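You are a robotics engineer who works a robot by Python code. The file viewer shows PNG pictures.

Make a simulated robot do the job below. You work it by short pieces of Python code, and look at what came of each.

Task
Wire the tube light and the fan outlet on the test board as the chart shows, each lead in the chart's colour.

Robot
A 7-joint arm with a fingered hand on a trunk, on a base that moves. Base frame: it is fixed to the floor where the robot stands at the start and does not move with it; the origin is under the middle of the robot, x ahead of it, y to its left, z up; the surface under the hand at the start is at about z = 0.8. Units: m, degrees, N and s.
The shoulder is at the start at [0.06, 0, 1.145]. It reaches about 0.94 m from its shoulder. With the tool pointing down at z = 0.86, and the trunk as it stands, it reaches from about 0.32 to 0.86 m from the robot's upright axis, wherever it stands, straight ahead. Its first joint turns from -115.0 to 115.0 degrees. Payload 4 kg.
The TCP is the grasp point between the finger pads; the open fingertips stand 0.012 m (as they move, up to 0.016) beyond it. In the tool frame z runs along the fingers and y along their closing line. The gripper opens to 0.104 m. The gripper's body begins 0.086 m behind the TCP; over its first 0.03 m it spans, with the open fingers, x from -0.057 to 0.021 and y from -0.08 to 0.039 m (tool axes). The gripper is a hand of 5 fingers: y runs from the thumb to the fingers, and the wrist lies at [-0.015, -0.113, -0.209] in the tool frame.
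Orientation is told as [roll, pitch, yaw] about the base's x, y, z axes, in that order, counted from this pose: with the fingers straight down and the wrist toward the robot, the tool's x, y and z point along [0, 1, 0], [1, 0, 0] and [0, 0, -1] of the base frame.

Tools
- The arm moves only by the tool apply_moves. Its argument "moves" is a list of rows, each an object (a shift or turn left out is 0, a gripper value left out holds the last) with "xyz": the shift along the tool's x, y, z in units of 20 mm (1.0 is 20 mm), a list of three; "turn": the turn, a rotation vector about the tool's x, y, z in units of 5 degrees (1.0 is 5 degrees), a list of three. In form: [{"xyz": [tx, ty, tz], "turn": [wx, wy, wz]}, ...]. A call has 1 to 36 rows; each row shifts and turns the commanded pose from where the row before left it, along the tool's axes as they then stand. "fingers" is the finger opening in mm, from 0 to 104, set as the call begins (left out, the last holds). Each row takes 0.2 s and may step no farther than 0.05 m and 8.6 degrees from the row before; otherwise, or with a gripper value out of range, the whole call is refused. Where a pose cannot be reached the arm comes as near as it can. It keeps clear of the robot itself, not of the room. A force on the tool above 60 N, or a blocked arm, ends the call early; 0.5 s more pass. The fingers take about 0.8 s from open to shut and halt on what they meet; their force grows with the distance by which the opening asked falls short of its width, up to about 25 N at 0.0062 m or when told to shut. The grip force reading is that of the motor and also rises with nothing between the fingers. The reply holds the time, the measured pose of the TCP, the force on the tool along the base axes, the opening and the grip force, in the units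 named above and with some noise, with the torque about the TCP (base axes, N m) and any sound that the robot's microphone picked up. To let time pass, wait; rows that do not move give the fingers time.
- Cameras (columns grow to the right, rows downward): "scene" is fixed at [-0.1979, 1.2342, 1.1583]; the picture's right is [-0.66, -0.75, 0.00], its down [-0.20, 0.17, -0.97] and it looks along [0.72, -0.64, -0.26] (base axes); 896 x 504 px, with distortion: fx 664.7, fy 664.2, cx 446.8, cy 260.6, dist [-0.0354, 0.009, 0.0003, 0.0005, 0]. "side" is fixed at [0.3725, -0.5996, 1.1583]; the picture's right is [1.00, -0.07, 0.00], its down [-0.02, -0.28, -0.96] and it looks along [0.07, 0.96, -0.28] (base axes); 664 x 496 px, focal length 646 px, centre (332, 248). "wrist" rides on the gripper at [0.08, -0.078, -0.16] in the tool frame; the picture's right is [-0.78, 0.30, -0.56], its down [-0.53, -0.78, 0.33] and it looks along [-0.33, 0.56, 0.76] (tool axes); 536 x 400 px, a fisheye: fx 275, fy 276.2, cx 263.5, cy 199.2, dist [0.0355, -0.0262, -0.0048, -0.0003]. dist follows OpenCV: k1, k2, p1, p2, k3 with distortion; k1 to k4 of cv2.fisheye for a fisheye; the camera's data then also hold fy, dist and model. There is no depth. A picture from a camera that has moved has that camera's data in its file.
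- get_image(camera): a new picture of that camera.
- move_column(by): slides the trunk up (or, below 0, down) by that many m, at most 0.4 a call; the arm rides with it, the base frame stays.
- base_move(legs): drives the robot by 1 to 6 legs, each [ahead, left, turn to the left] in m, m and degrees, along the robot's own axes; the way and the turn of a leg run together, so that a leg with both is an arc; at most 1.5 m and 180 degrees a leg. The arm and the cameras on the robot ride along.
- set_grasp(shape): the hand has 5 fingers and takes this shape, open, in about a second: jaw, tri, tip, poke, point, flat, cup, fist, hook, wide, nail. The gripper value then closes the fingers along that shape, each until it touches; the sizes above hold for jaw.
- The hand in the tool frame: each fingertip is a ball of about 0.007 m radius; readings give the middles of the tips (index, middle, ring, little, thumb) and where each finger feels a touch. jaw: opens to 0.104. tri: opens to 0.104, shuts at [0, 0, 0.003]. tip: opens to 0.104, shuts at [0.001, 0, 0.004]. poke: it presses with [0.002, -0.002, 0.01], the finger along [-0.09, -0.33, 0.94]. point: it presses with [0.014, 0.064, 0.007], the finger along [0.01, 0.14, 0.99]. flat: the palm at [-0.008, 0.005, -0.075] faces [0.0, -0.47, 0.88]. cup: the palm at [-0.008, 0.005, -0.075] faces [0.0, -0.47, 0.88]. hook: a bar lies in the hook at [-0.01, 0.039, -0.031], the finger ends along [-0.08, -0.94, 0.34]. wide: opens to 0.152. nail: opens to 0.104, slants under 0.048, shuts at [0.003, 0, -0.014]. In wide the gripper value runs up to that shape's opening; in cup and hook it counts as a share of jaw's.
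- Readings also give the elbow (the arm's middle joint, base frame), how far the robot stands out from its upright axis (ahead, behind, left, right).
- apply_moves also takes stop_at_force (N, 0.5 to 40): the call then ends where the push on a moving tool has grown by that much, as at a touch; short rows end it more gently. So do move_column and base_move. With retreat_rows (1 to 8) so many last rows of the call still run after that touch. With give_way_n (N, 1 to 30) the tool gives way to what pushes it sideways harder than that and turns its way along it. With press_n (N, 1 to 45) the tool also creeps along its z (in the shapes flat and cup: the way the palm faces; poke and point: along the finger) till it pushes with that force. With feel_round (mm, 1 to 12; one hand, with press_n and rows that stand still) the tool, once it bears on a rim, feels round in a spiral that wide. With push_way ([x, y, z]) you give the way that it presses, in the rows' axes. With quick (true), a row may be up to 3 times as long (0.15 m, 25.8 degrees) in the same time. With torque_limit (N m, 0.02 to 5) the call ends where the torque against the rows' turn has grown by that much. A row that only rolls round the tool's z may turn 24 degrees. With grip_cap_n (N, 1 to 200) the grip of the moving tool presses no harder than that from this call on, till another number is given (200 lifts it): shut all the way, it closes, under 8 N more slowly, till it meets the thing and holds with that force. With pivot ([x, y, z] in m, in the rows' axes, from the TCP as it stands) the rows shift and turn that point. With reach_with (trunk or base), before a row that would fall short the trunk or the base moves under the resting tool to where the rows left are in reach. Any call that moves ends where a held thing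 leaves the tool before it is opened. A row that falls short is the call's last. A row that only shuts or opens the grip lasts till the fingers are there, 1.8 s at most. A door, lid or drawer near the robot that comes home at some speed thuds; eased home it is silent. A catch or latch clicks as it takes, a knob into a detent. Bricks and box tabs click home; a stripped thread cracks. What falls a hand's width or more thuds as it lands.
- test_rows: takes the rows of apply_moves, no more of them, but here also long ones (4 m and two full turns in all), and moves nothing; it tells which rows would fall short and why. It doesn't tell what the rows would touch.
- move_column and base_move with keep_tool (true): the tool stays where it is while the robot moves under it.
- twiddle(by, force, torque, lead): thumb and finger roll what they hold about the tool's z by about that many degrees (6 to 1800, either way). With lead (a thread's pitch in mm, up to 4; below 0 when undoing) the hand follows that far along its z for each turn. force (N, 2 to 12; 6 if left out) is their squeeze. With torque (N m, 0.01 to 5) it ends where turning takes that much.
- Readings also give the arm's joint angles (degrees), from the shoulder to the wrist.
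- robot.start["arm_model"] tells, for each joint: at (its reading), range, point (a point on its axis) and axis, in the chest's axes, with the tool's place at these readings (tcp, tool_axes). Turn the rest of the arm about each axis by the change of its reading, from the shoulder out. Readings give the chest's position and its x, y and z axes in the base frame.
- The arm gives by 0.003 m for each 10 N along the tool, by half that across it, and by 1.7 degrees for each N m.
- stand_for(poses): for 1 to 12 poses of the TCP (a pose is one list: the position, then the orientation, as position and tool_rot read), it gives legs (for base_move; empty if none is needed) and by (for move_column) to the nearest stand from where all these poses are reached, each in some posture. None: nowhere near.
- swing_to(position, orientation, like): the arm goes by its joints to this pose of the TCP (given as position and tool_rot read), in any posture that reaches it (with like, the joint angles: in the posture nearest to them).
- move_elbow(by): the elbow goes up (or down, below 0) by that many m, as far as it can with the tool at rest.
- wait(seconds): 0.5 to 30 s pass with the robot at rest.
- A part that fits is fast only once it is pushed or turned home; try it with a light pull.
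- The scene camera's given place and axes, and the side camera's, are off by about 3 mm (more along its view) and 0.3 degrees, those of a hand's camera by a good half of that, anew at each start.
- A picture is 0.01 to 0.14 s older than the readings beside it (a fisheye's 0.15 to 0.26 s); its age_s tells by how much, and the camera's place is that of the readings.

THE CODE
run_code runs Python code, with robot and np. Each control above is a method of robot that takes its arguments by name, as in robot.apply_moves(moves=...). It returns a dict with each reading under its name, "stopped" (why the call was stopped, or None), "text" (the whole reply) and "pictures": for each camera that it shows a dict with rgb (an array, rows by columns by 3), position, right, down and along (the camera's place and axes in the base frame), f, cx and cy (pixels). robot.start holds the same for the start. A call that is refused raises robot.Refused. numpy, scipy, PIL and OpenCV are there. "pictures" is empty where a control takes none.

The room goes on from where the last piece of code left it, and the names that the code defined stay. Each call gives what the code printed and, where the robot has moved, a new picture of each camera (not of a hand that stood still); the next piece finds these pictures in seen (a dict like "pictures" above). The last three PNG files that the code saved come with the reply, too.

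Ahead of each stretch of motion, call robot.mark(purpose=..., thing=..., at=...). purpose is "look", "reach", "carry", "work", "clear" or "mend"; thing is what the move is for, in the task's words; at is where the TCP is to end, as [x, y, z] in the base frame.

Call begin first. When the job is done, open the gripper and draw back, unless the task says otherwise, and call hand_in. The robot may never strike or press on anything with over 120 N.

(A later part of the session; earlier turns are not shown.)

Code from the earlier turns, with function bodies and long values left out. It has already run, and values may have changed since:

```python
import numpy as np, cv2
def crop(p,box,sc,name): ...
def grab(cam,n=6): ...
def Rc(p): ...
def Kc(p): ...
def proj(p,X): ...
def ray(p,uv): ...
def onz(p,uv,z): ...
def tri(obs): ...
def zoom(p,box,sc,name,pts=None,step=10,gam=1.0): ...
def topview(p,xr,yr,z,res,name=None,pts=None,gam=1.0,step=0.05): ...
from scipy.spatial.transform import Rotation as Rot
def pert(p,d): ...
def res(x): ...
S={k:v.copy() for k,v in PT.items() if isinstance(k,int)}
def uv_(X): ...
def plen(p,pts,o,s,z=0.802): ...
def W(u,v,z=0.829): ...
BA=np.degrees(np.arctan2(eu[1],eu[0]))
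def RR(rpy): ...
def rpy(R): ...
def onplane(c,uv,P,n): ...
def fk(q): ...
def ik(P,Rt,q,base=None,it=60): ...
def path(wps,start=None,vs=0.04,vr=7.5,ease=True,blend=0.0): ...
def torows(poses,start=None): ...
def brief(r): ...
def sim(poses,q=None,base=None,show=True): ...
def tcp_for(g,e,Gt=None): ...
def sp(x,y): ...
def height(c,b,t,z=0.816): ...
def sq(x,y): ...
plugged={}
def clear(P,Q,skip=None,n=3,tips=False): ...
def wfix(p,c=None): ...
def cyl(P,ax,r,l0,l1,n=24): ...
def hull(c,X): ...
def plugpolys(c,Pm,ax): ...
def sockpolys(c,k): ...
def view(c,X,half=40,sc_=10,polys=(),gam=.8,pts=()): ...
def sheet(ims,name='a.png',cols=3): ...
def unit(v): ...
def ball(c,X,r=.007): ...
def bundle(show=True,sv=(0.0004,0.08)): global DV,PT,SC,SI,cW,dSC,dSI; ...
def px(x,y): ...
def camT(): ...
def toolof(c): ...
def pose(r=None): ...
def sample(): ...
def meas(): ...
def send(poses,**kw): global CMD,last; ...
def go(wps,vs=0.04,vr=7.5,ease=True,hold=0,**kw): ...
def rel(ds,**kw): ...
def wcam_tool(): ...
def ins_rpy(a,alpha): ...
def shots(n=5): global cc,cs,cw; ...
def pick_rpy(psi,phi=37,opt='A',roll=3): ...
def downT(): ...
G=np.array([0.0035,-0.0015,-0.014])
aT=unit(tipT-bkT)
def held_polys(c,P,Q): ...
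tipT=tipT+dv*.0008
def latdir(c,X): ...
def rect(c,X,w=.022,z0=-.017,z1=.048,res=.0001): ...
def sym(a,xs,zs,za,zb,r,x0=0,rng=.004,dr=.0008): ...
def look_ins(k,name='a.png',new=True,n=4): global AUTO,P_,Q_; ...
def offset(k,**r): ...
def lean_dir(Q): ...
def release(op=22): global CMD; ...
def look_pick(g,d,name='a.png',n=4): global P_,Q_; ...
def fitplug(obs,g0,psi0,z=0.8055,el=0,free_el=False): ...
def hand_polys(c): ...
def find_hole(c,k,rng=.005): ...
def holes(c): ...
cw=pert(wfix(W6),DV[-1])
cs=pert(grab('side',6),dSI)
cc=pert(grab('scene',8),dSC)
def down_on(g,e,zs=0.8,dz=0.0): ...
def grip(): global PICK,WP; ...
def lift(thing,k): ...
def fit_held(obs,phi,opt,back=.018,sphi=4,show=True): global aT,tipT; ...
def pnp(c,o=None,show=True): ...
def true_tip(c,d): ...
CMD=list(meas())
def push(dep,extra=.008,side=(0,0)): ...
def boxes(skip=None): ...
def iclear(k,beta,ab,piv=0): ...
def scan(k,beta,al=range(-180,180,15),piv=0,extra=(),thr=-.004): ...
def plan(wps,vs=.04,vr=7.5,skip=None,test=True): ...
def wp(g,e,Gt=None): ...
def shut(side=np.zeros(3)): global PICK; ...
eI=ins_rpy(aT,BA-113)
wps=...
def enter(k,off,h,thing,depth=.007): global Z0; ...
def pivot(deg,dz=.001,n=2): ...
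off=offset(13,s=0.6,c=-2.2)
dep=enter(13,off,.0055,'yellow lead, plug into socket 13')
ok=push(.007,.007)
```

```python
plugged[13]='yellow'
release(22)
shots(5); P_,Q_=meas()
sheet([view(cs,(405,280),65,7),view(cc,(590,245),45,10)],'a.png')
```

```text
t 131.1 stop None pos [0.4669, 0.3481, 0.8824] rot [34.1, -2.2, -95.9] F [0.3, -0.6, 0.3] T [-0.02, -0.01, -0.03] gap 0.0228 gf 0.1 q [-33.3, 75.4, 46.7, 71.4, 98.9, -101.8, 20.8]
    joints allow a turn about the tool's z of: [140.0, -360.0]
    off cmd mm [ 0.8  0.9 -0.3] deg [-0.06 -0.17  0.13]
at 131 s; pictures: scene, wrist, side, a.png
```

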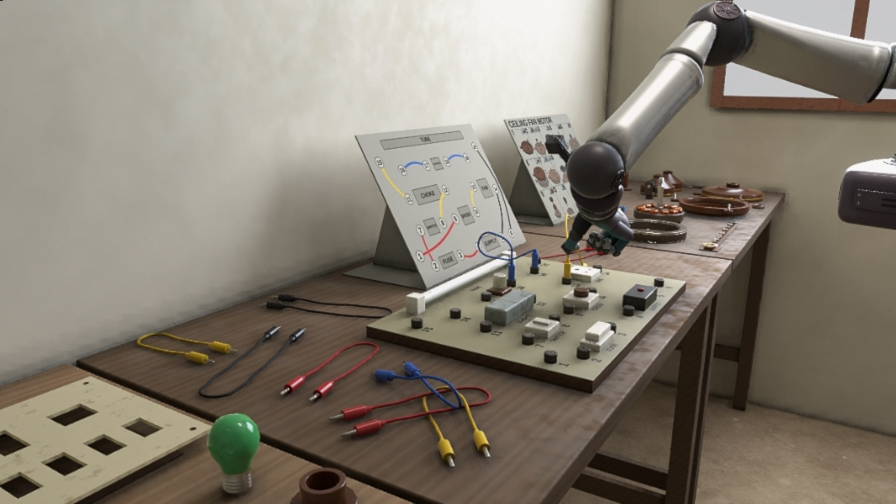

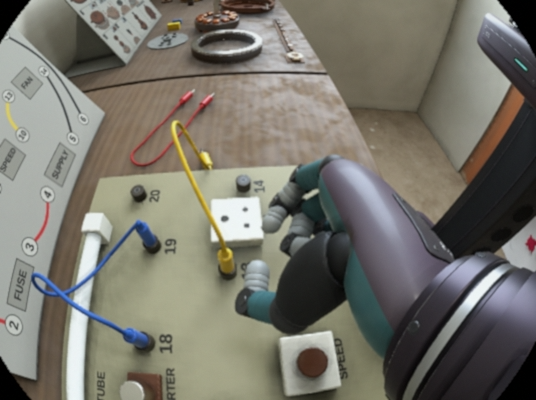

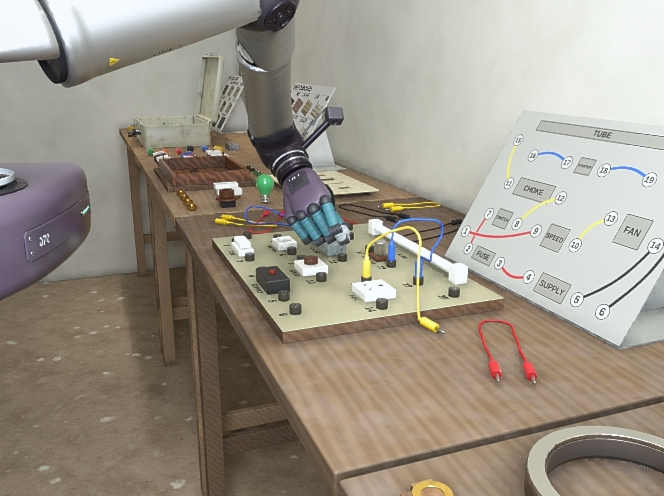

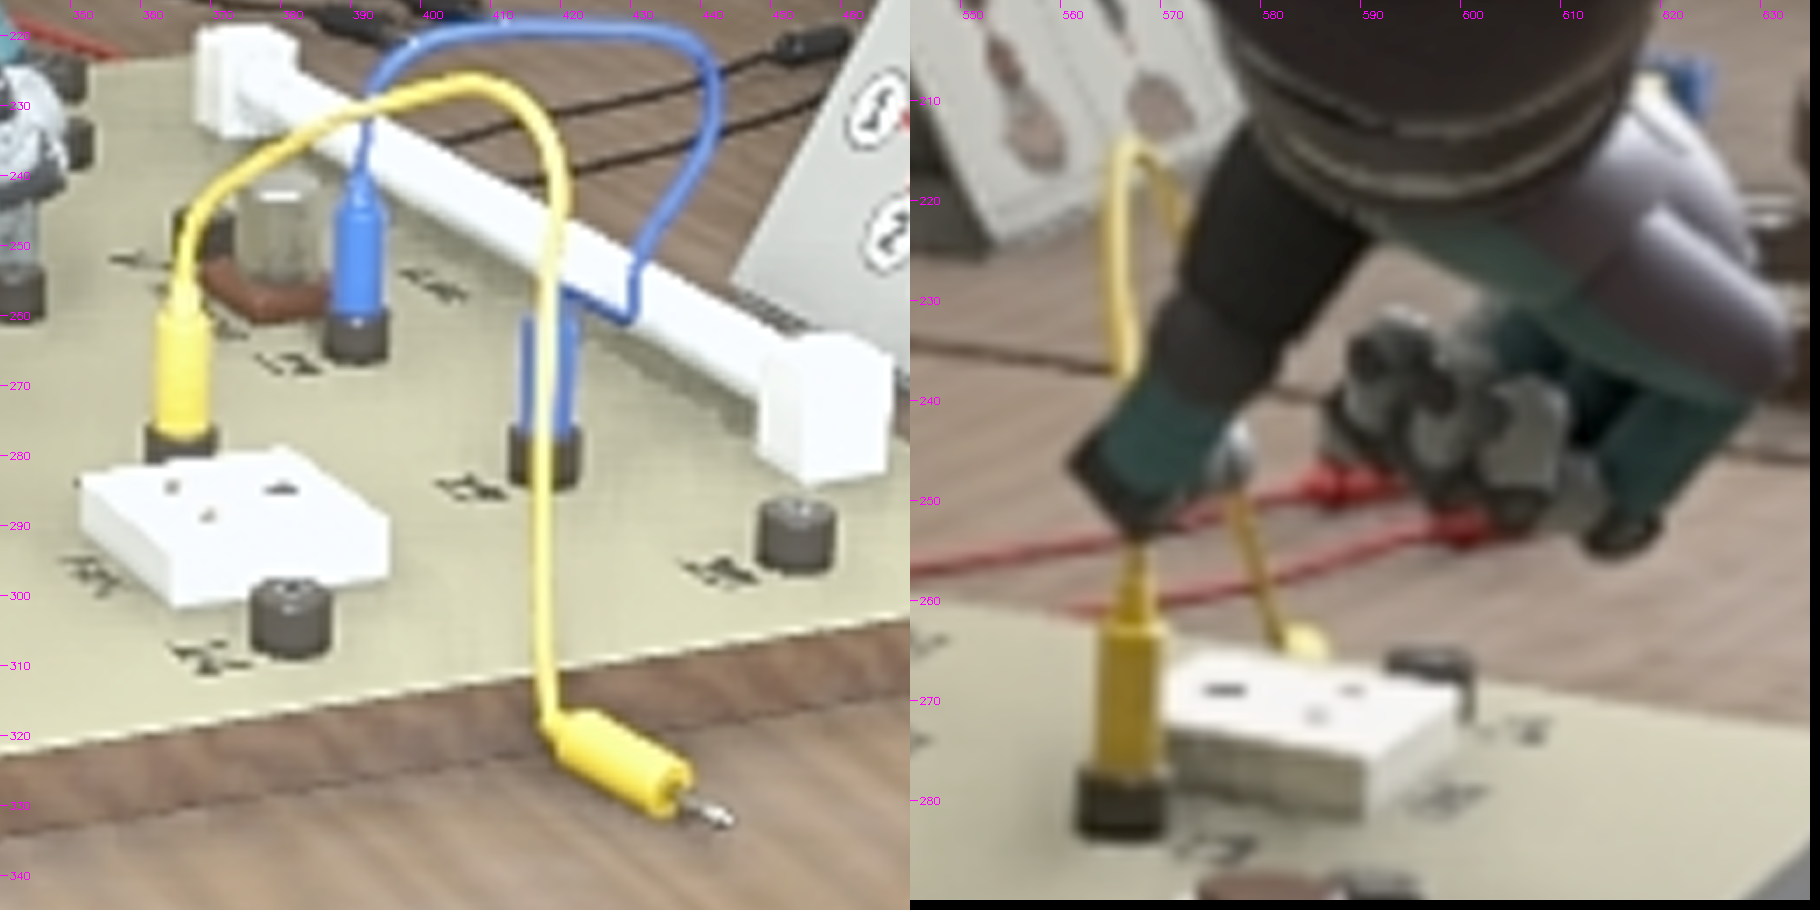

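```python
mB,dB,psi=fitplug([(cs,'t',(444.7,332.1)),(cs,'f',(436,328.1)),(cs,'e',(418.1,319))],W(0.03,-0.28),-65)
print('arch top',uv_(tri([(cs,(411,228)),(cc,(567.5,214.5))])[0]),tri([(cs,(411,228)),(cc,(567.5,214.5))]))
gB=mB-dB*.005
for ph in (44,47,50):
    e=pick_rpy(psi,ph,'B',0); print(ph,clear(tcp_for(np.r_[gB[:2],.808],e),RR(e),n=4))
eB=pick_rpy(psi,48,'B',0)
wps=[wp(W(-0.02,-0.22,0.95),[-5,0,-35]),wp(gB+dB*.01+[0,0,.11],[-40,0,eB[2]-8]),wp(gB+dB*.003+[0,0,.028],eB)]
plan(wps)
```

```text
mid [0.564  0.2007 0.8055] [ 0.0294 -0.2679] psi -58.4 el 0.4 res [-0.5 -0.6  0.3 -0.4  0.2  1.1  0.   0.6]
arch top [ 0.0392 -0.1879] (array([0.5502, 0.2801, 0.9214]), [array([ 0.08, -0.16]), array([0.06, 0.13])])
44 [(-0.0055, 'idxDIP-idxPIP0', 'board'), (0.0007, 'ttip', 'table'), (0.0133, 'thMCP-thCMC0', 's14'), (0.0231, 'idxMCP-palmX0', 'fan')]
47 [(-0.0061, 'idxDIP-idxPIP0', 'board'), (0.0007, 'ttip', 'table'), (0.0104, 'thMCP-thCMC0', 's14'), (0.0178, 'cam', 'supply')]
50 [(-0.0066, 'idxDIP-idxPIP0', 'board'), (0.0006, 'ttip', 'table'), (0.0075, 'thMCP-thCMC0', 's14'), (0.013, 'cam', 'supply')]
sim q [ -5.  58.  56.  98.  94. -83. -35.] err 0.0000 margin 15 elbow [0.36 0.02 1.33] wrist [0.39 0.31 1.14]
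sim q [  0.  58.  52.  97.  79. -72. -93.] err 0.0000 margin 34 elbow [ 0.36 -0.    1.33] wrist [0.43 0.27 1.12]
sim q [  -9.   71.   36.   99.   48.  -70. -100.] err 0.0000 margin 45 elbow [0.39 0.05 1.26] wrist [0.4  0.26 0.98]
23 rows; clearance (0.0168, 'idxDIP', 'board')
every row is in reach
at 131 s; pictures: scene, wrist, side
```

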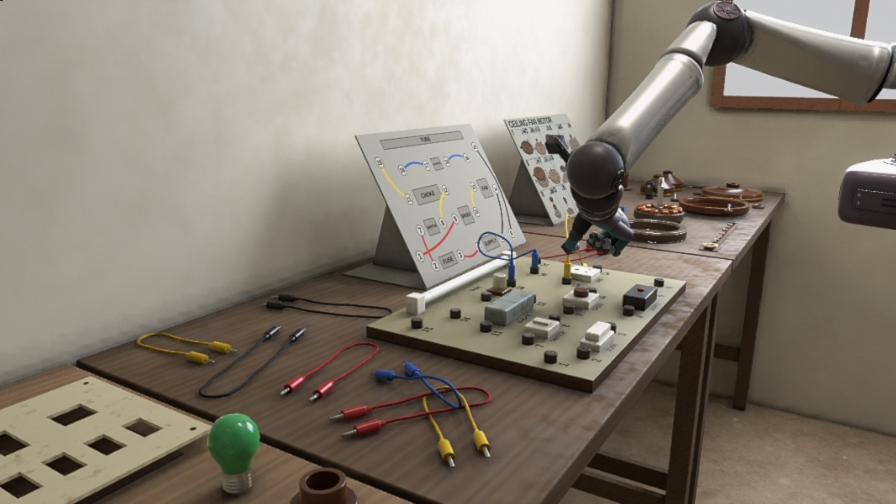

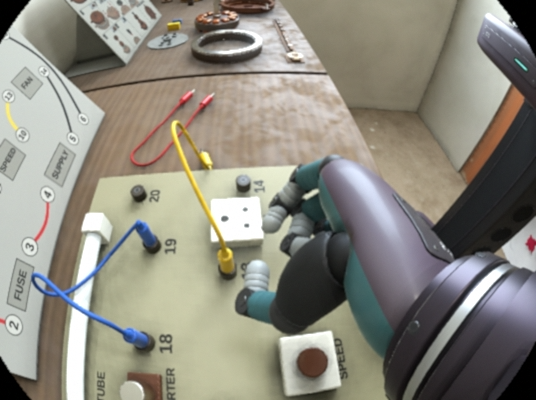

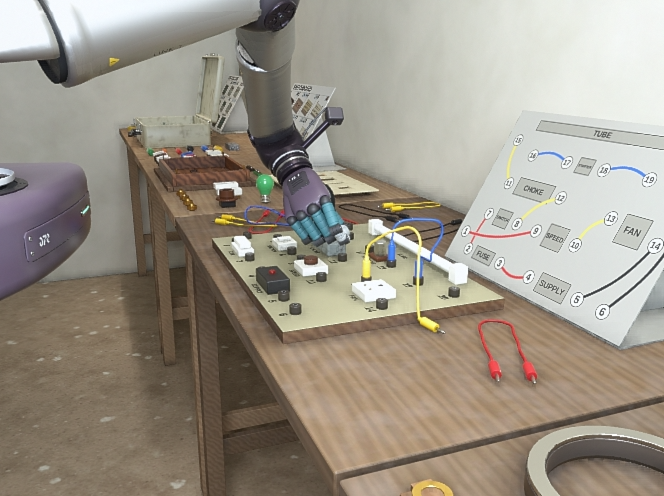

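```python
eB=pick_rpy(psi-12,48,'B',0); print(clear(tcp_for(np.r_[(gB+dB*.002)[:2],.808],eB),RR(eB),n=4))
robot.mark(purpose='reach',thing='yellow lead, second plug',at=list(tcp_for(gB,eB)))
wps=[wp(W(-0.02,-0.22,0.955),[-5,0,-35]),wp(gB+dB*.012+[0,0,.115],[-42,0,eB[2]-4]),wp(gB+dB*.004+[0,0,.028],eB)]
go(wps); look_pick(mB,dB)
```

```text
[(-0.0017, 'idxPIP', 'board'), (0.0007, 'ttip', 'table'), (0.0058, 'thMCP-thCMC0', 's14'), (0.0167, 'cam', 's10')]
t 136.0 stop None pos [0.5678, 0.1912, 0.8253] rot [-47.9, -0.1, 19.7] F [0.1, -0.2, -0.2] T [-0.02, 0.03, 0.02] gap 0.0228 gf 0.0 q [-12.5, 72.4, 35.9, 92.8, 59.3, -75.5, -98.5]
    joints allow a turn about the tool's z of: [120.0, -50.0]
    off cmd mm [-2.   0.4 -2.1] deg [ 0.12 -0.15  0.05]
at 136 s; pictures: scene, wrist, side, a.png
```

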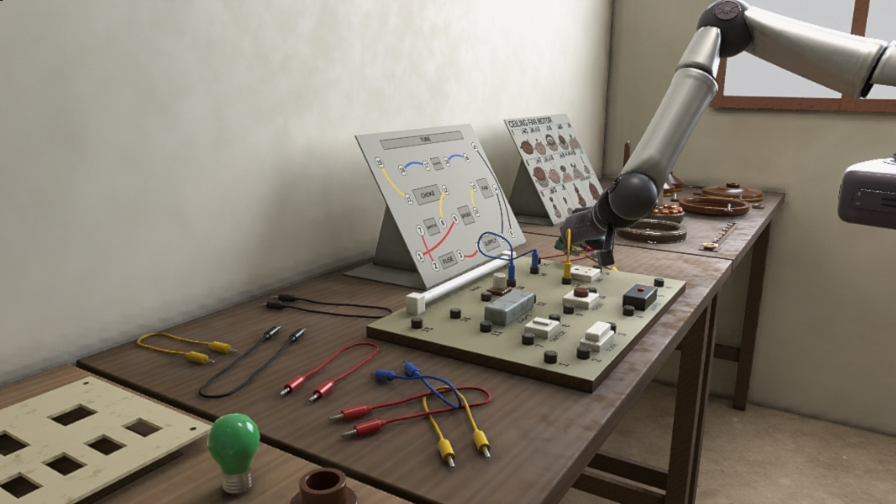

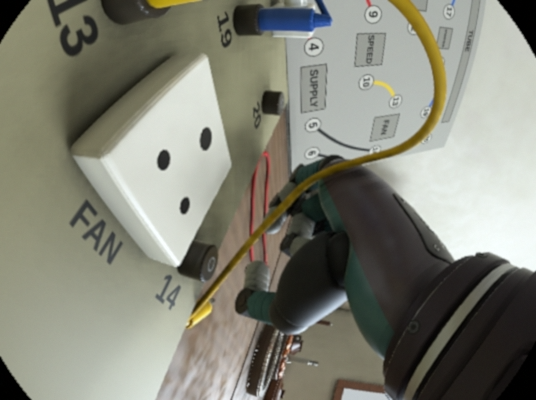

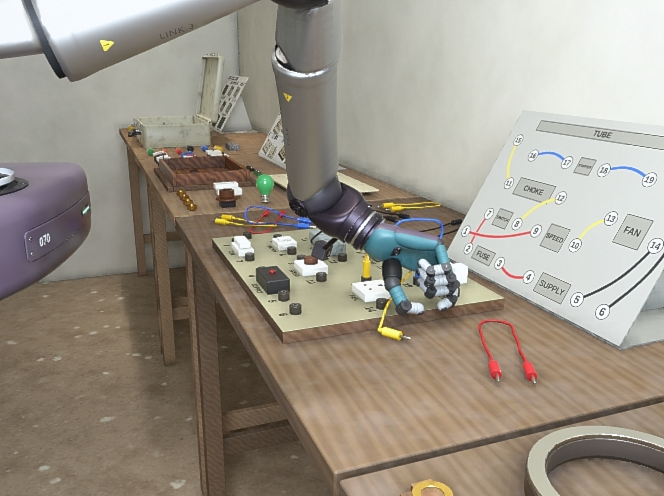

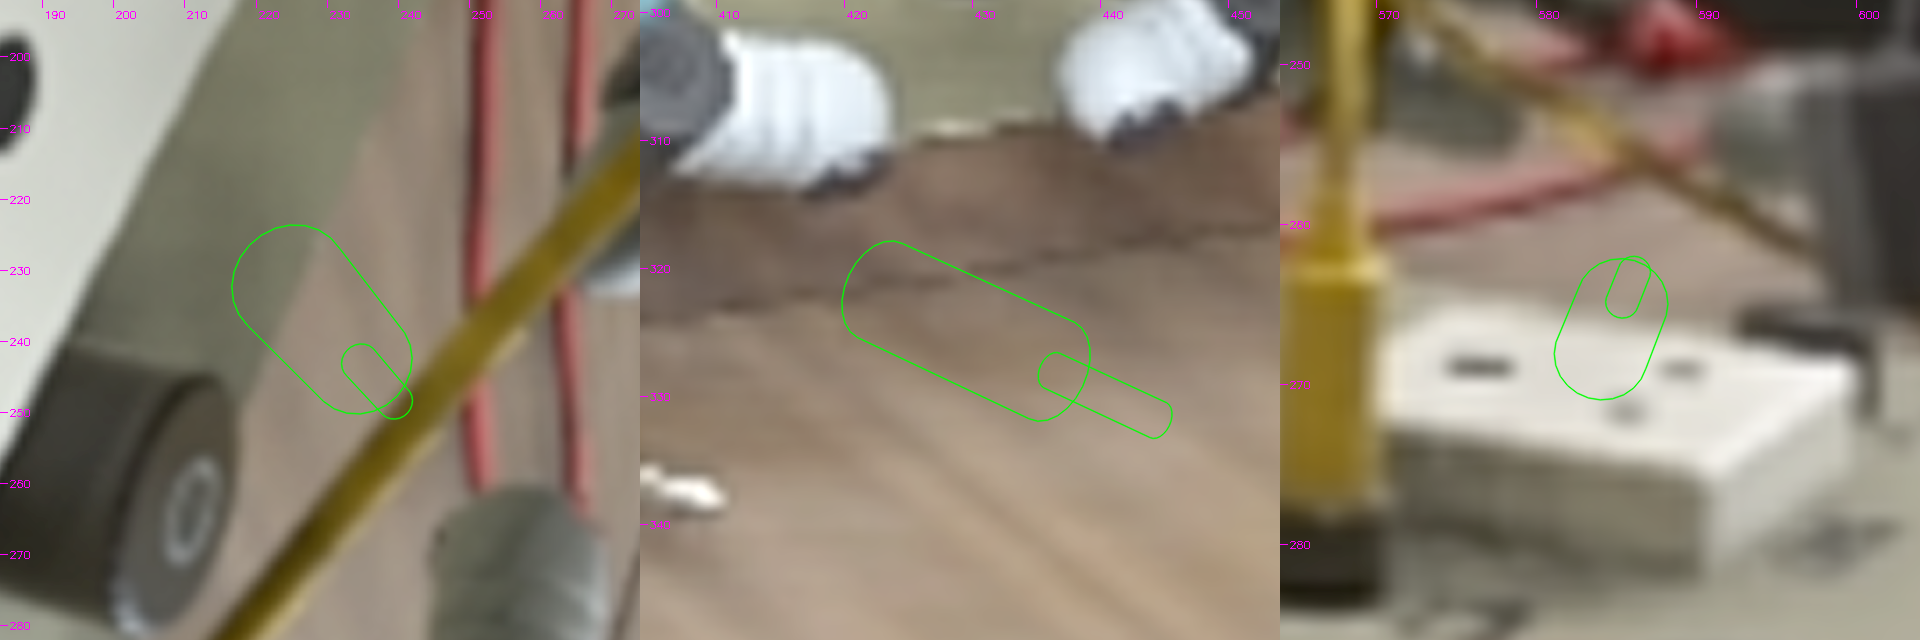

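```python
sheet([view(cs,(392,320),35,12),view(cw,(215,300),50,8.4)],'a.png')
```

```text
at 136 s; pictures: a.png
```

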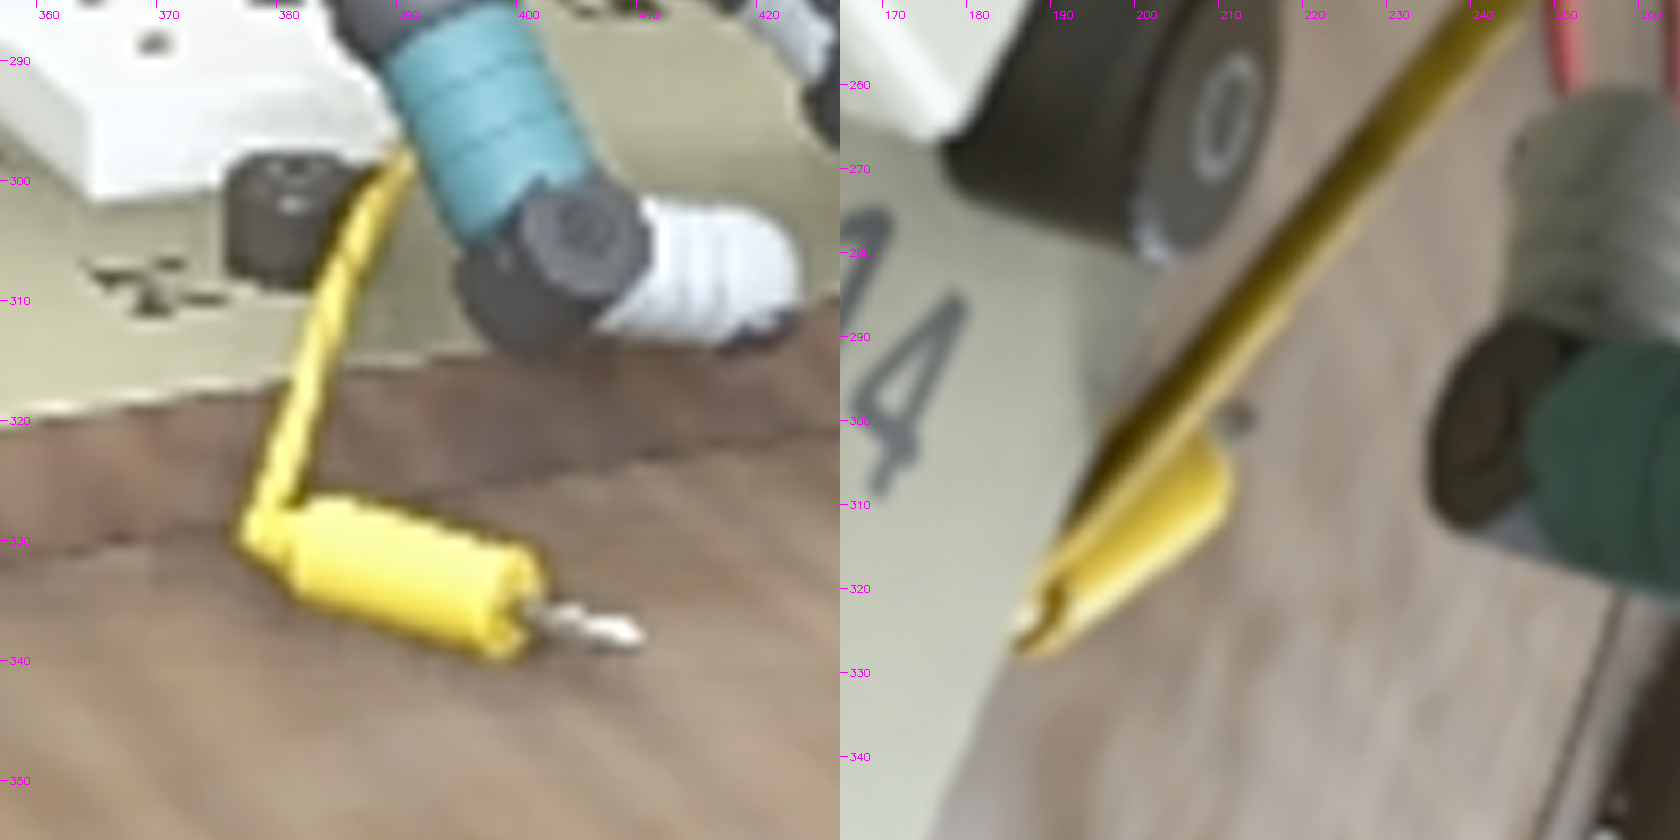

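```python
mB,dB,psi=fitplug([(cs,'t',(410.7,338.1)),(cs,'f',(399.8,335)),(cs,'e',(377.5,329))],W(-0.03,-0.27),-45)
eB=pick_rpy(-66,48,'B',0); ub=uv_(mB)[0]
robot.mark(purpose='mend',thing='yellow lead, second plug',at=list(tcp_for(mB,eB)))
wps=[wp(W(0.015,-0.325,0.85),eB),wp(W(ub+.004,-0.325,0.845),eB),wp(W(ub,-0.295,0.828),eB)]
if plan(wps,vs=.02): go(wps,vs=.02,fingers=27); look_pick(mB,dB)
```

```text
mid [0.5084 0.1781 0.8055] [-0.0304 -0.2735] psi -40.0 el -0.0 res [-0.4 -0.1  0.6  0.3 -0.2 -0.2 -0.  -0.1]
sim q [ -6.  68.  34. 100.  54. -71. -98.] err 0.0000 margin 41 elbow [0.38 0.04 1.28] wrist [0.41 0.23 0.99]
sim q [ -4.  66.  33. 109.  50. -73. -91.] err 0.0000 margin 42 elbow [0.38 0.02 1.29] wrist [0.37 0.21 0.99]
sim q [ -8.  70.  34. 107.  52. -76. -90.] err 0.0001 margin 39 elbow [0.38 0.05 1.27] wrist [0.36 0.23 0.97]
9 rows; clearance (0.0207, 'ttip', 'table')
every row is in reach
t 138.4 stop None pos [0.5212, 0.1456, 0.8206] rot [-48.0, 0.0, 23.9] F [0.9, -0.3, -0.1] T [0.04, 0.0, 0.0] gap 0.0273 gf 0.0 q [-8.2, 69.7, 34.2, 107.3, 51.6, -76.9, -90.2]
    joints allow a turn about the tool's z of: [320.0, -50.0]
    off cmd mm [ 0.3 -0.6 -0.6] deg [-0.04 -0.02 -0.08]
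at 138 s; pictures: scene, wrist, side, a.png
```

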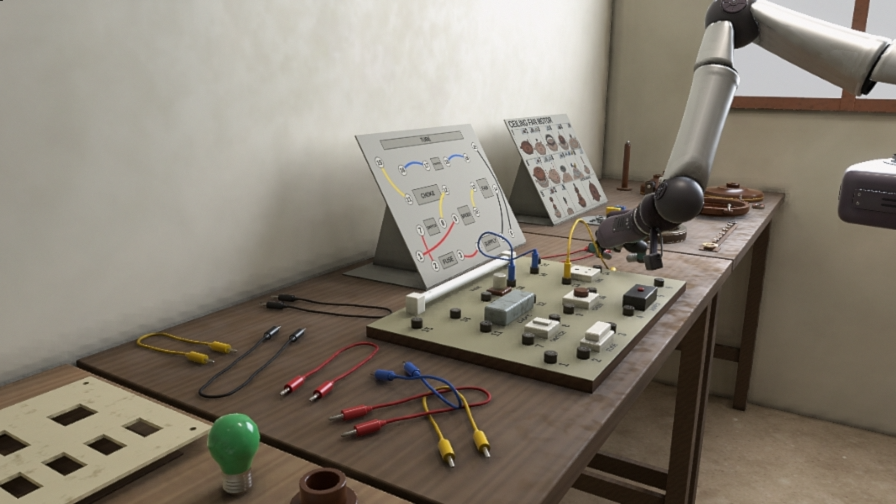

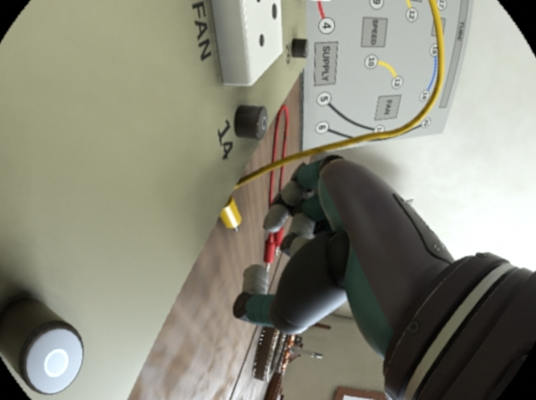

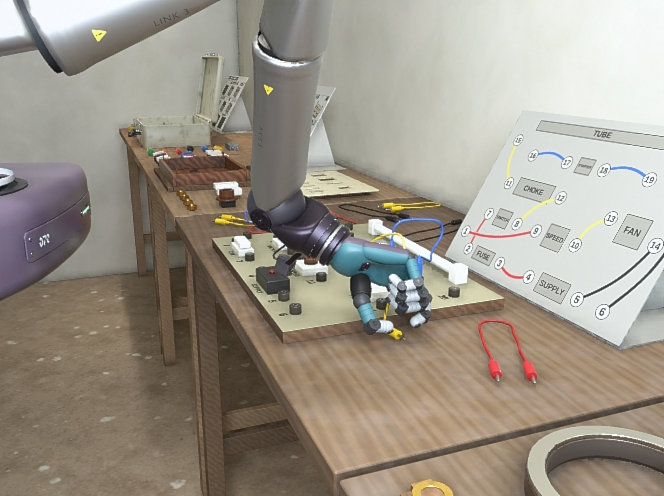

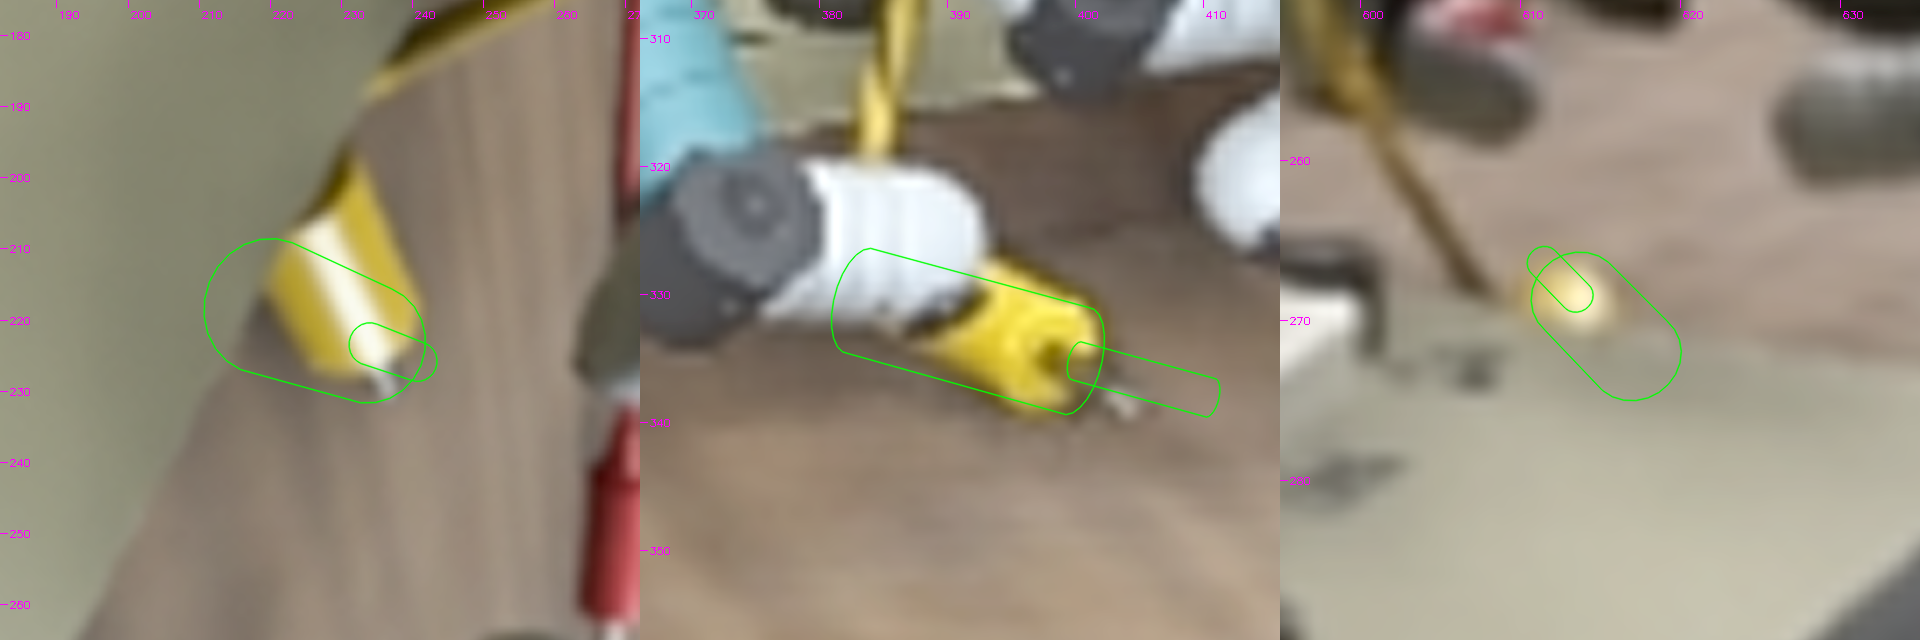

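```python
mB,dB,psi=fitplug([(cs,'t',(405,339.3)),(cs,'f',(398,334.8)),(cc,'m',(613,269.5))],W(-0.03,-0.27),-65)
for bk in (.002,.004):
  for ab in (5,-2,-8):
    for ph in (44,48):
        e=[-ph,0,ab+BA]; print(bk,ab,ph,clear(tcp_for(np.r_[(mB-dB*bk)[:2],.808],e),RR(e),n=4)[:3])
```

```text
mid [0.5108 0.182  0.8058] [-0.0269 -0.2704] psi -66.6 el -0.0 res [-0.2 -0.   0.5  0.2  0.1  1.6  0.7 -0. ]
0.002 5 44 [(0.0007, 'ttip', 'table'), (0.0008, 'idxPIP', 'board'), (0.0094, 'cam', 'supply')]
0.002 5 48 [(-0.0023, 'cam', 'supply'), (-0.0009, 'idxPIP', 'board'), (0.0007, 'ttip', 'table')]
0.002 -2 44 [(0.0007, 'ttip', 'table'), (0.0047, 'idxPIP', 'board'), (0.0101, 'cam', 'supply')]
0.002 -2 48 [(0.0007, 'cam', 'supply'), (0.0007, 'ttip', 'table'), (0.0028, 'thIP-thMCP1', 'board')]
0.002 -8 44 [(0.0007, 'ttip', 'table'), (0.003, 'thIP-thMCP0', 'board'), (0.0172, 'idxMCP', 's14')]
0.002 -8 48 [(0.0007, 'ttip', 'table'), (0.0016, 'thIP-thMCP1', 'board'), (0.0145, 'idxMCP', 's14')]
0.004 5 44 [(-0.0001, 'idxPIP', 'board'), (0.0007, 'ttip', 'table'), (0.0087, 'cam', 'supply')]
0.004 5 48 [(-0.0033, 'cam', 'supply'), (-0.0018, 'idxPIP', 'board'), (0.0007, 'ttip', 'table')]
0.004 -2 44 [(0.0007, 'ttip', 'table'), (0.0031, 'idxPIP', 'board'), (0.01, 'cam', 'supply')]
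0.004 -2 48 [(0.0006, 'cam', 'supply'), (0.0007, 'ttip', 'table'), (0.0014, 'idxPIP', 'board')]
0.004 -8 44 [(0.0007, 'ttip', 'table'), (0.0011, 'thIP-thMCP0', 'board'), (0.0166, 'idxMCP', 's14')]
0.004 -8 48 [(0.0, 'thIP-thMCP0', 'board'), (0.0007, 'ttip', 'table'), (0.014, 'idxMCP', 's14')]
at 138 s; pictures: none, as the robot has not moved
```

```python
eB=[-45,0,BA-1]; gB=mB-dB*.002
go([wp(np.r_[(gB+dB*.006)[:2],.821],eB),wp(np.r_[gB[:2],.814],eB)],vs=.01)
look_pick(mB,dB,n=3); print('G',P_+Q_@G)
```

```text
t 139.8 stop None pos [0.5135, 0.1721, 0.8069] rot [-45.2, 0.0, 15.9] F [0.2, -0.6, -1.5] T [0.03, 0.01, 0.05] gap 0.0273 gf 0.0 q [-11.4, 73.2, 37.0, 100.4, 59.8, -79.6, -89.3]
    joints allow a turn about the tool's z of: [310.0, -60.0]
    off cmd mm [-0.6 -0.1 -0.5] deg [-0.18 -0.05  0.09]
G [0.5093 0.1838 0.8135]
at 140 s; pictures: scene, wrist, side, a.png
```

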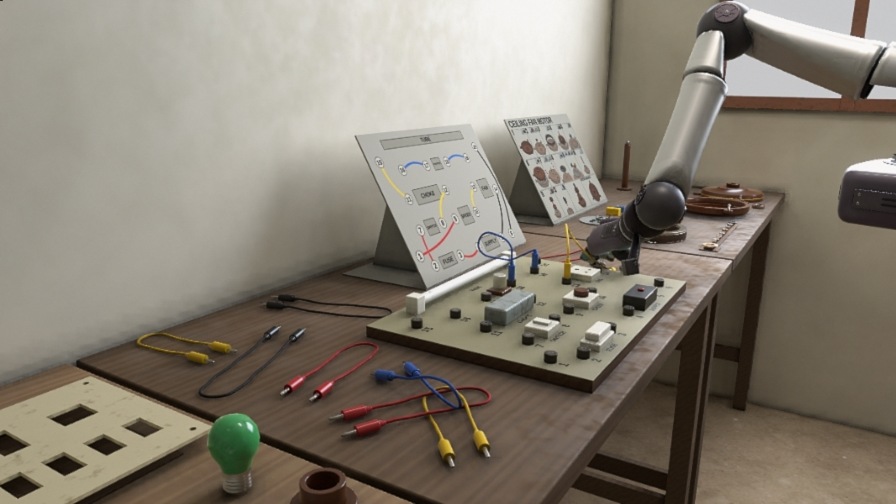

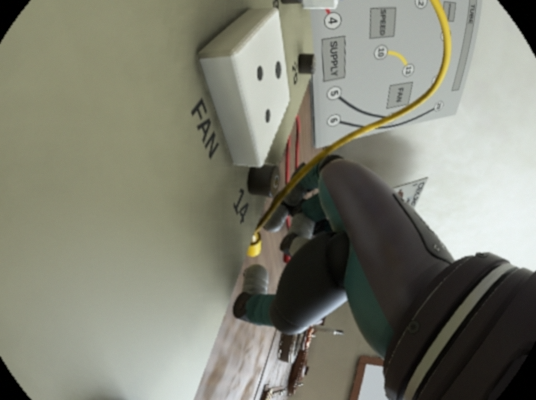

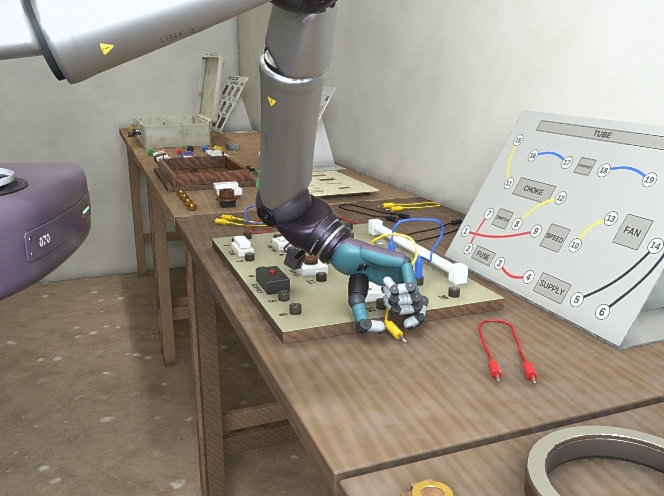

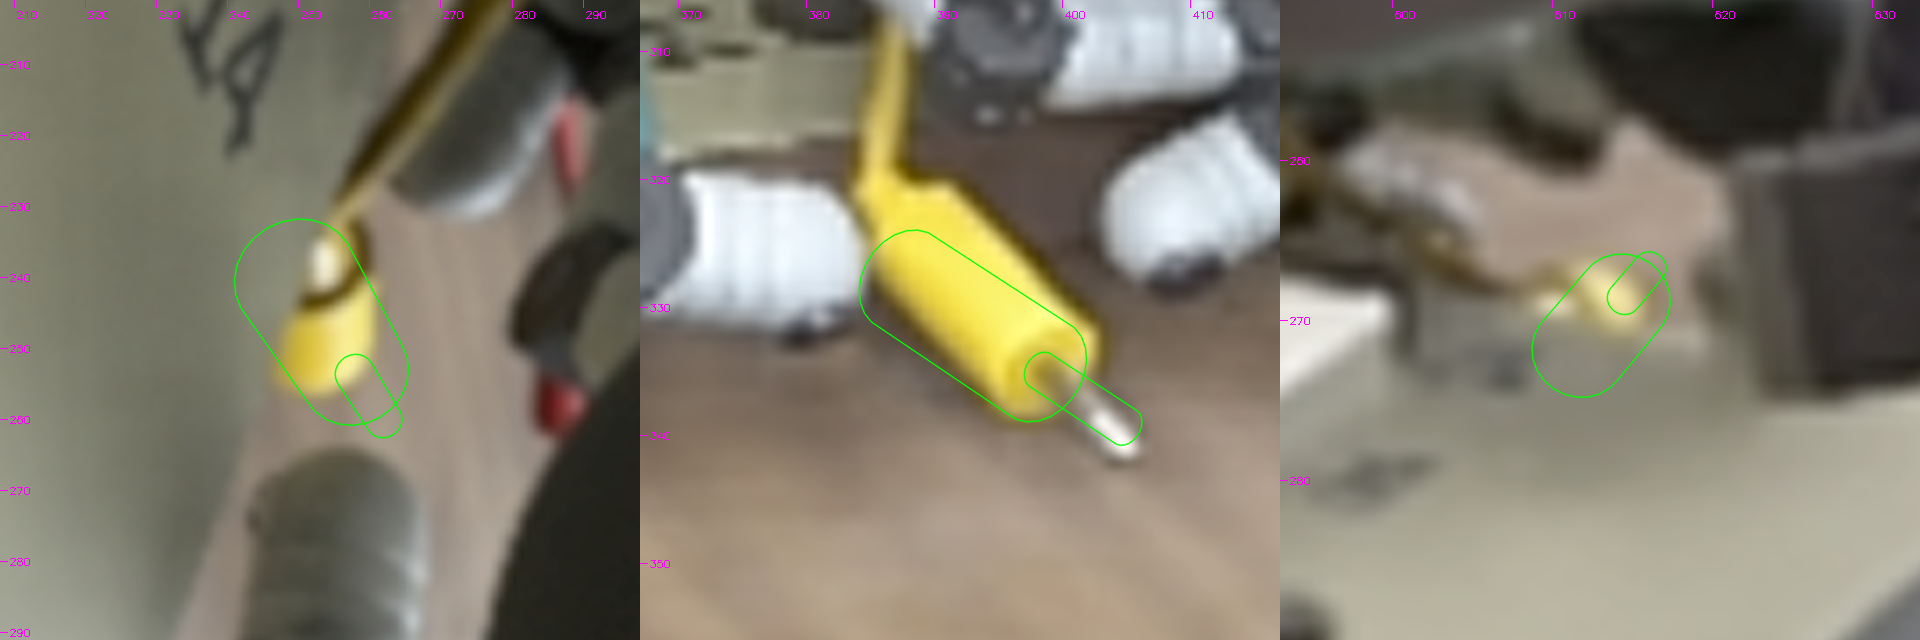

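```python
mB,dB,psi=fitplug([(cs,'t',(405.3,341.2)),(cs,'f',(399,334.6)),(cs,'e',(385,321.3)),(cw,'b',(254.5,237)),(cw,'f',(254.5,250))],mB,-65,free_el=True)
gB=mB-dB*.003; print(gB)
go([wp(np.r_[gB[:2],.8095],eB)],vs=.004,ease=False)
rel([[0,0,0]]*4,fingers=0,grip_cap_n=5); PICK=meas()
lift('yellow lead, second plug to socket 10',10)
shots(4); P_,Q_=meas(); X=P_+Q_@G
sheet([view(cs,X,25,13),view(cw,X,30,10.8),view(cc,X,15,21.6)])
```

```text
mid [0.512  0.1845 0.8068] [-0.0251 -0.2684] psi -66.5 el 10.6 res [-0.3  0.3 -0.5  0.9 -0.3  0.2  0.1 -0.2  1.6 -0.7  0.1  0.4]
[0.5108 0.1872 0.8073]
t 140.9 stop None pos [0.5161, 0.1765, 0.8035] rot [-45.2, 0.0, 15.9] F [-0.1, -0.2, -0.1] T [0.0, -0.02, -0.04] gap 0.0273 gf 0.0 q [-11.9, 73.9, 36.8, 99.4, 59.7, -79.5, -89.3]
    joints allow a turn about the tool's z of: [310.0, -60.0]
    off cmd mm [-0.2  0.1  0.3] deg [-0.21 -0.04  0.08]
t 143.0 stop None pos [0.5161, 0.1764, 0.8035] rot [-45.2, 0.0, 15.9] F [0.0, 1.1, 0.8] T [0.0, 0.04, -0.06] gap 0.0059 gf 5.5 q [-11.9, 73.9, 36.8, 99.4, 59.7, -79.5, -89.3]
    mean force: [-0.11, -0.05, 0.15]
    touch: [[0.0031, 0.0044, -0.0112], -, -, -, [0.003, -0.0067, -0.0141]]
    joints allow a turn about the tool's z of: [310.0, -60.0]
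    off cmd mm [-0.1 -0.   0.1] deg [-0.09 -0.02  0.05]
t 144.4 stop None pos [0.5143, 0.1761, 0.8215] rot [-45.2, 0.0, 15.9] F [0.5, 0.5, -0.3] T [0.03, -0.01, -0.01] gap 0.0059 gf 4.6 q [-11.4, 71.2, 37.8, 101.1, 61.2, -79.7, -90.3]
    touch: [[0.0026, 0.0043, -0.0102], -, -, -, [0.0036, -0.0076, -0.0128]]
    joints allow a turn about the tool's z of: [310.0, -60.0]
    off cmd mm [-1.3  0.5  0.1] deg [-0.04 -0.08  0.  ]
t 145.6 stop None pos [0.5142, 0.1764, 0.8378] rot [-45.2, 0.0, 15.9] F [0.3, 1.0, 0.7] T [0.0, 0.0, 0.0] gap 0.0043 gf 18.6 q [-10.3, 69.3, 39.5, 102.4, 62.1, -80.2, -91.6]
    touch: [[0.003, 0.0042, -0.0095], -, -, -, [0.0023, -0.0073, -0.0113]]
    joints allow a turn about the tool's z of: [310.0, -60.0]
    off cmd mm [-0.9  0.4  0.5] deg [-0.06  0.04  0.01]
at 146 s; pictures: scene, wrist, side, a.png
```

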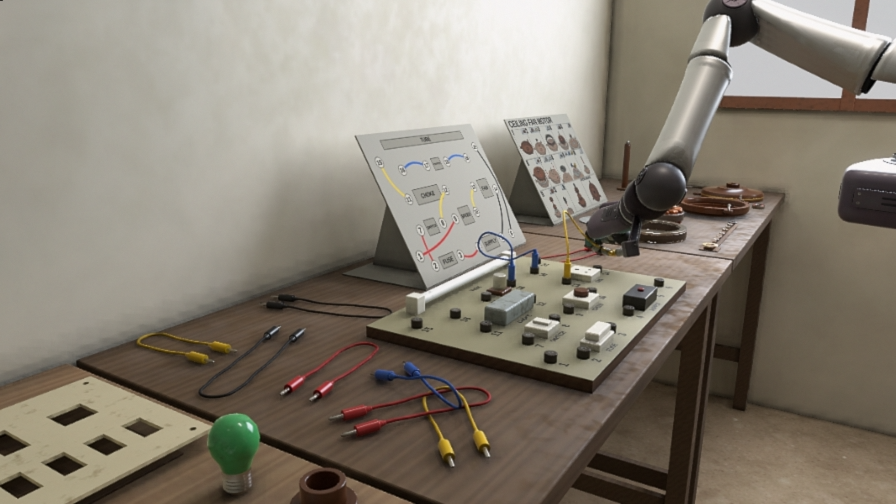

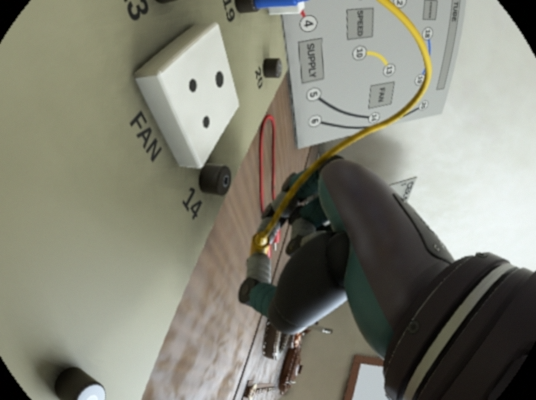

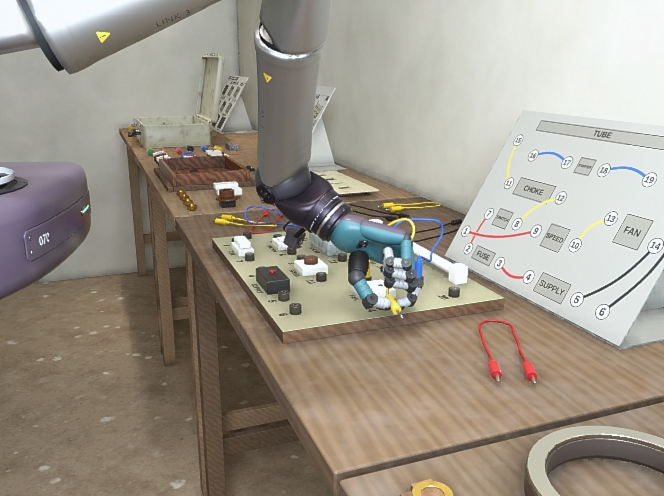

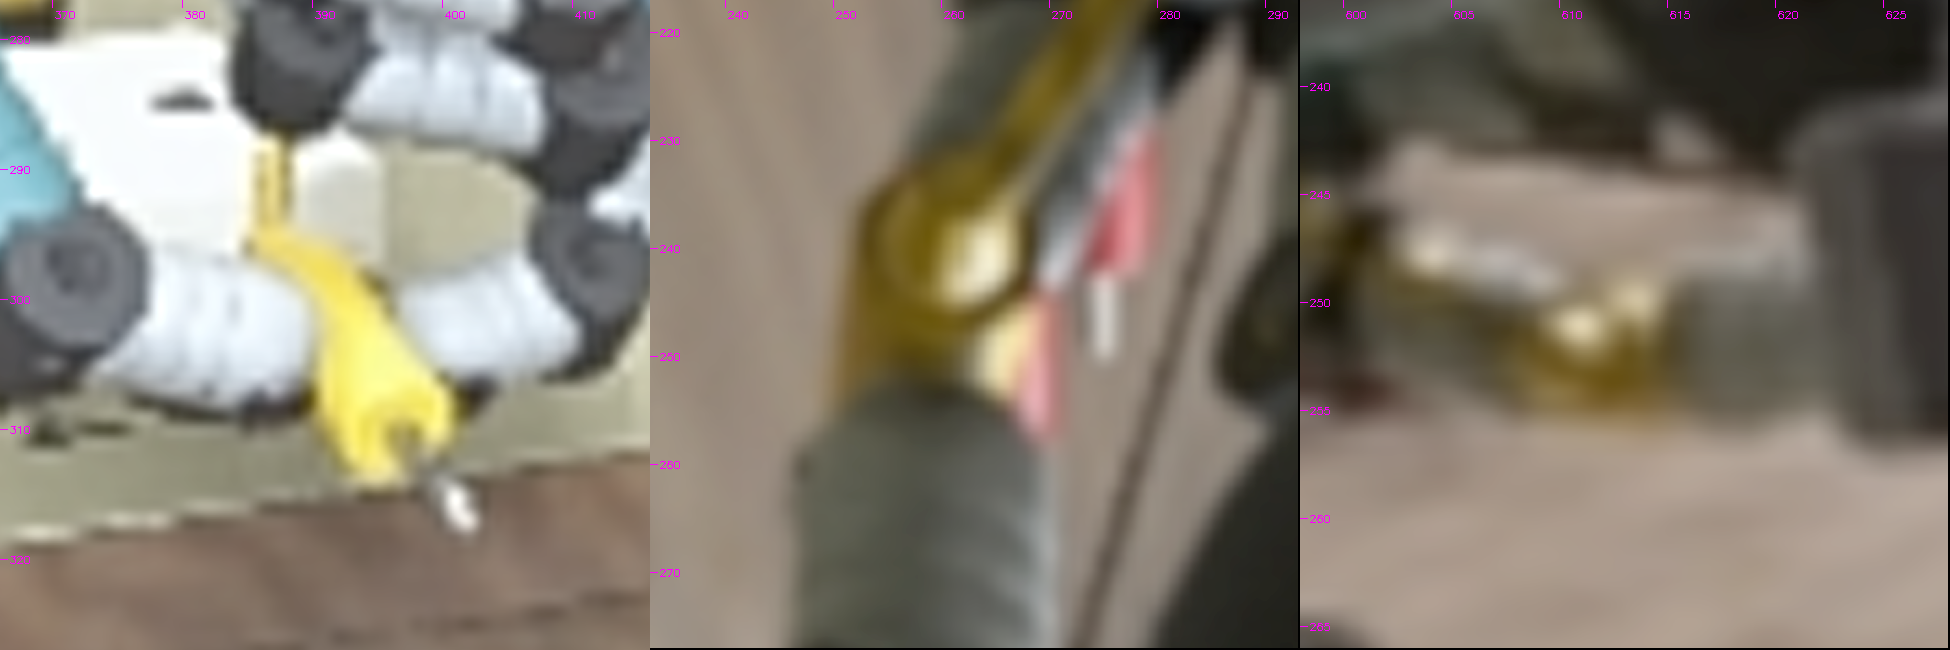

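```python
fit_held([(cs,'t',(402,317.5)),(cs,'f',(396.6,310.1)),(cs,'e',(386.2,295.5)),('w','b',(260.5,239.3))],52,'B',back=.016)
scan(10,40,range(-40,1,5))
eI=ins_rpy(aT,BA-19); print(eI)
wps=[wp(W(-0.055,-0.21,0.90),[-5,0,6]),wp(S[10]+[0.0,-0.018,.035],eI,tipT),wp(S[10]+[0,0,.008],eI,tipT)]
if plan(wps,vs=.025,vr=6.5,skip=10): go(wps,vs=.025,vr=6.5); look_ins(10,n=6)
```

```text
phi 59.3 yaw -0.2 h,y,back,kin mm [ 2.6  0.4 15.7  0.4 -0.1  0.1] res [-0.5 -0.7  0.6  0.6 -0.2  0.1 -0.2  0.1]
socket 10 beta 40 piv 0 with () : -40:8(board) -35:8(board) -30:8(board) -25:8(board) -20:8(board) -15:8(p13) -10:4(fan) -5:-1(fan)
[30.7157 -0.2168 -2.19  ]
sim q [  7.  60.  55. 114.  66. -64. -76.] err 0.0000 margin 36 elbow [ 0.36 -0.04  1.32] wrist [0.36 0.23 1.09]
sim q [ 14.  73.  63. 121.  40. -58. -40.] err 0.0000 margin 31 elbow [ 0.38 -0.08  1.25] wrist [0.32 0.21 1.07]
sim q [  7.  83.  62. 115.  31. -61. -32.] err 0.0001 margin 32 elbow [ 0.4  -0.04  1.19] wrist [0.31 0.25 1.02]
16 rows; clearance (0.0215, 'idxPIP', 'p13')
every row is in reach
t 149.2 stop None pos [0.4303, 0.3667, 0.8538] rot [30.7, 0.0, -2.1] F [-0.2, 0.3, 0.1] T [0.02, 0.01, -0.01] gap 0.0043 gf 18.1 q [7.2, 82.1, 62.2, 115.6, 31.1, -61.1, -32.1]
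    touch: [[0.0036, 0.0042, -0.0087], -, -, -, [0.0031, -0.0082, -0.0103]]
    joints allow a turn about the tool's z of: [200.0, -250.0]
    off cmd mm [ 2.8 -0.6  1.1] deg [0.08 0.17 0.05]
w socket 0.9  body 1.9 (pred 1.0)  pin 0.8 (pred 1.0) l [ 0.13 -0.99]
s socket -0.1  body 6.0 (pred 2.9)  pin 3.3 (pred 2.8) l [ 1.   -0.06]
c socket 0.6  body -2.4 (pred -1.9)  pin -2.6 (pred -1.9) l [-0.81 -0.58]
pred tip-socket mm [ 2.8 -0.6  9.1] axis [-0.003  0.001 -1.   ]
at 149 s; pictures: scene, wrist, side, a.png
```

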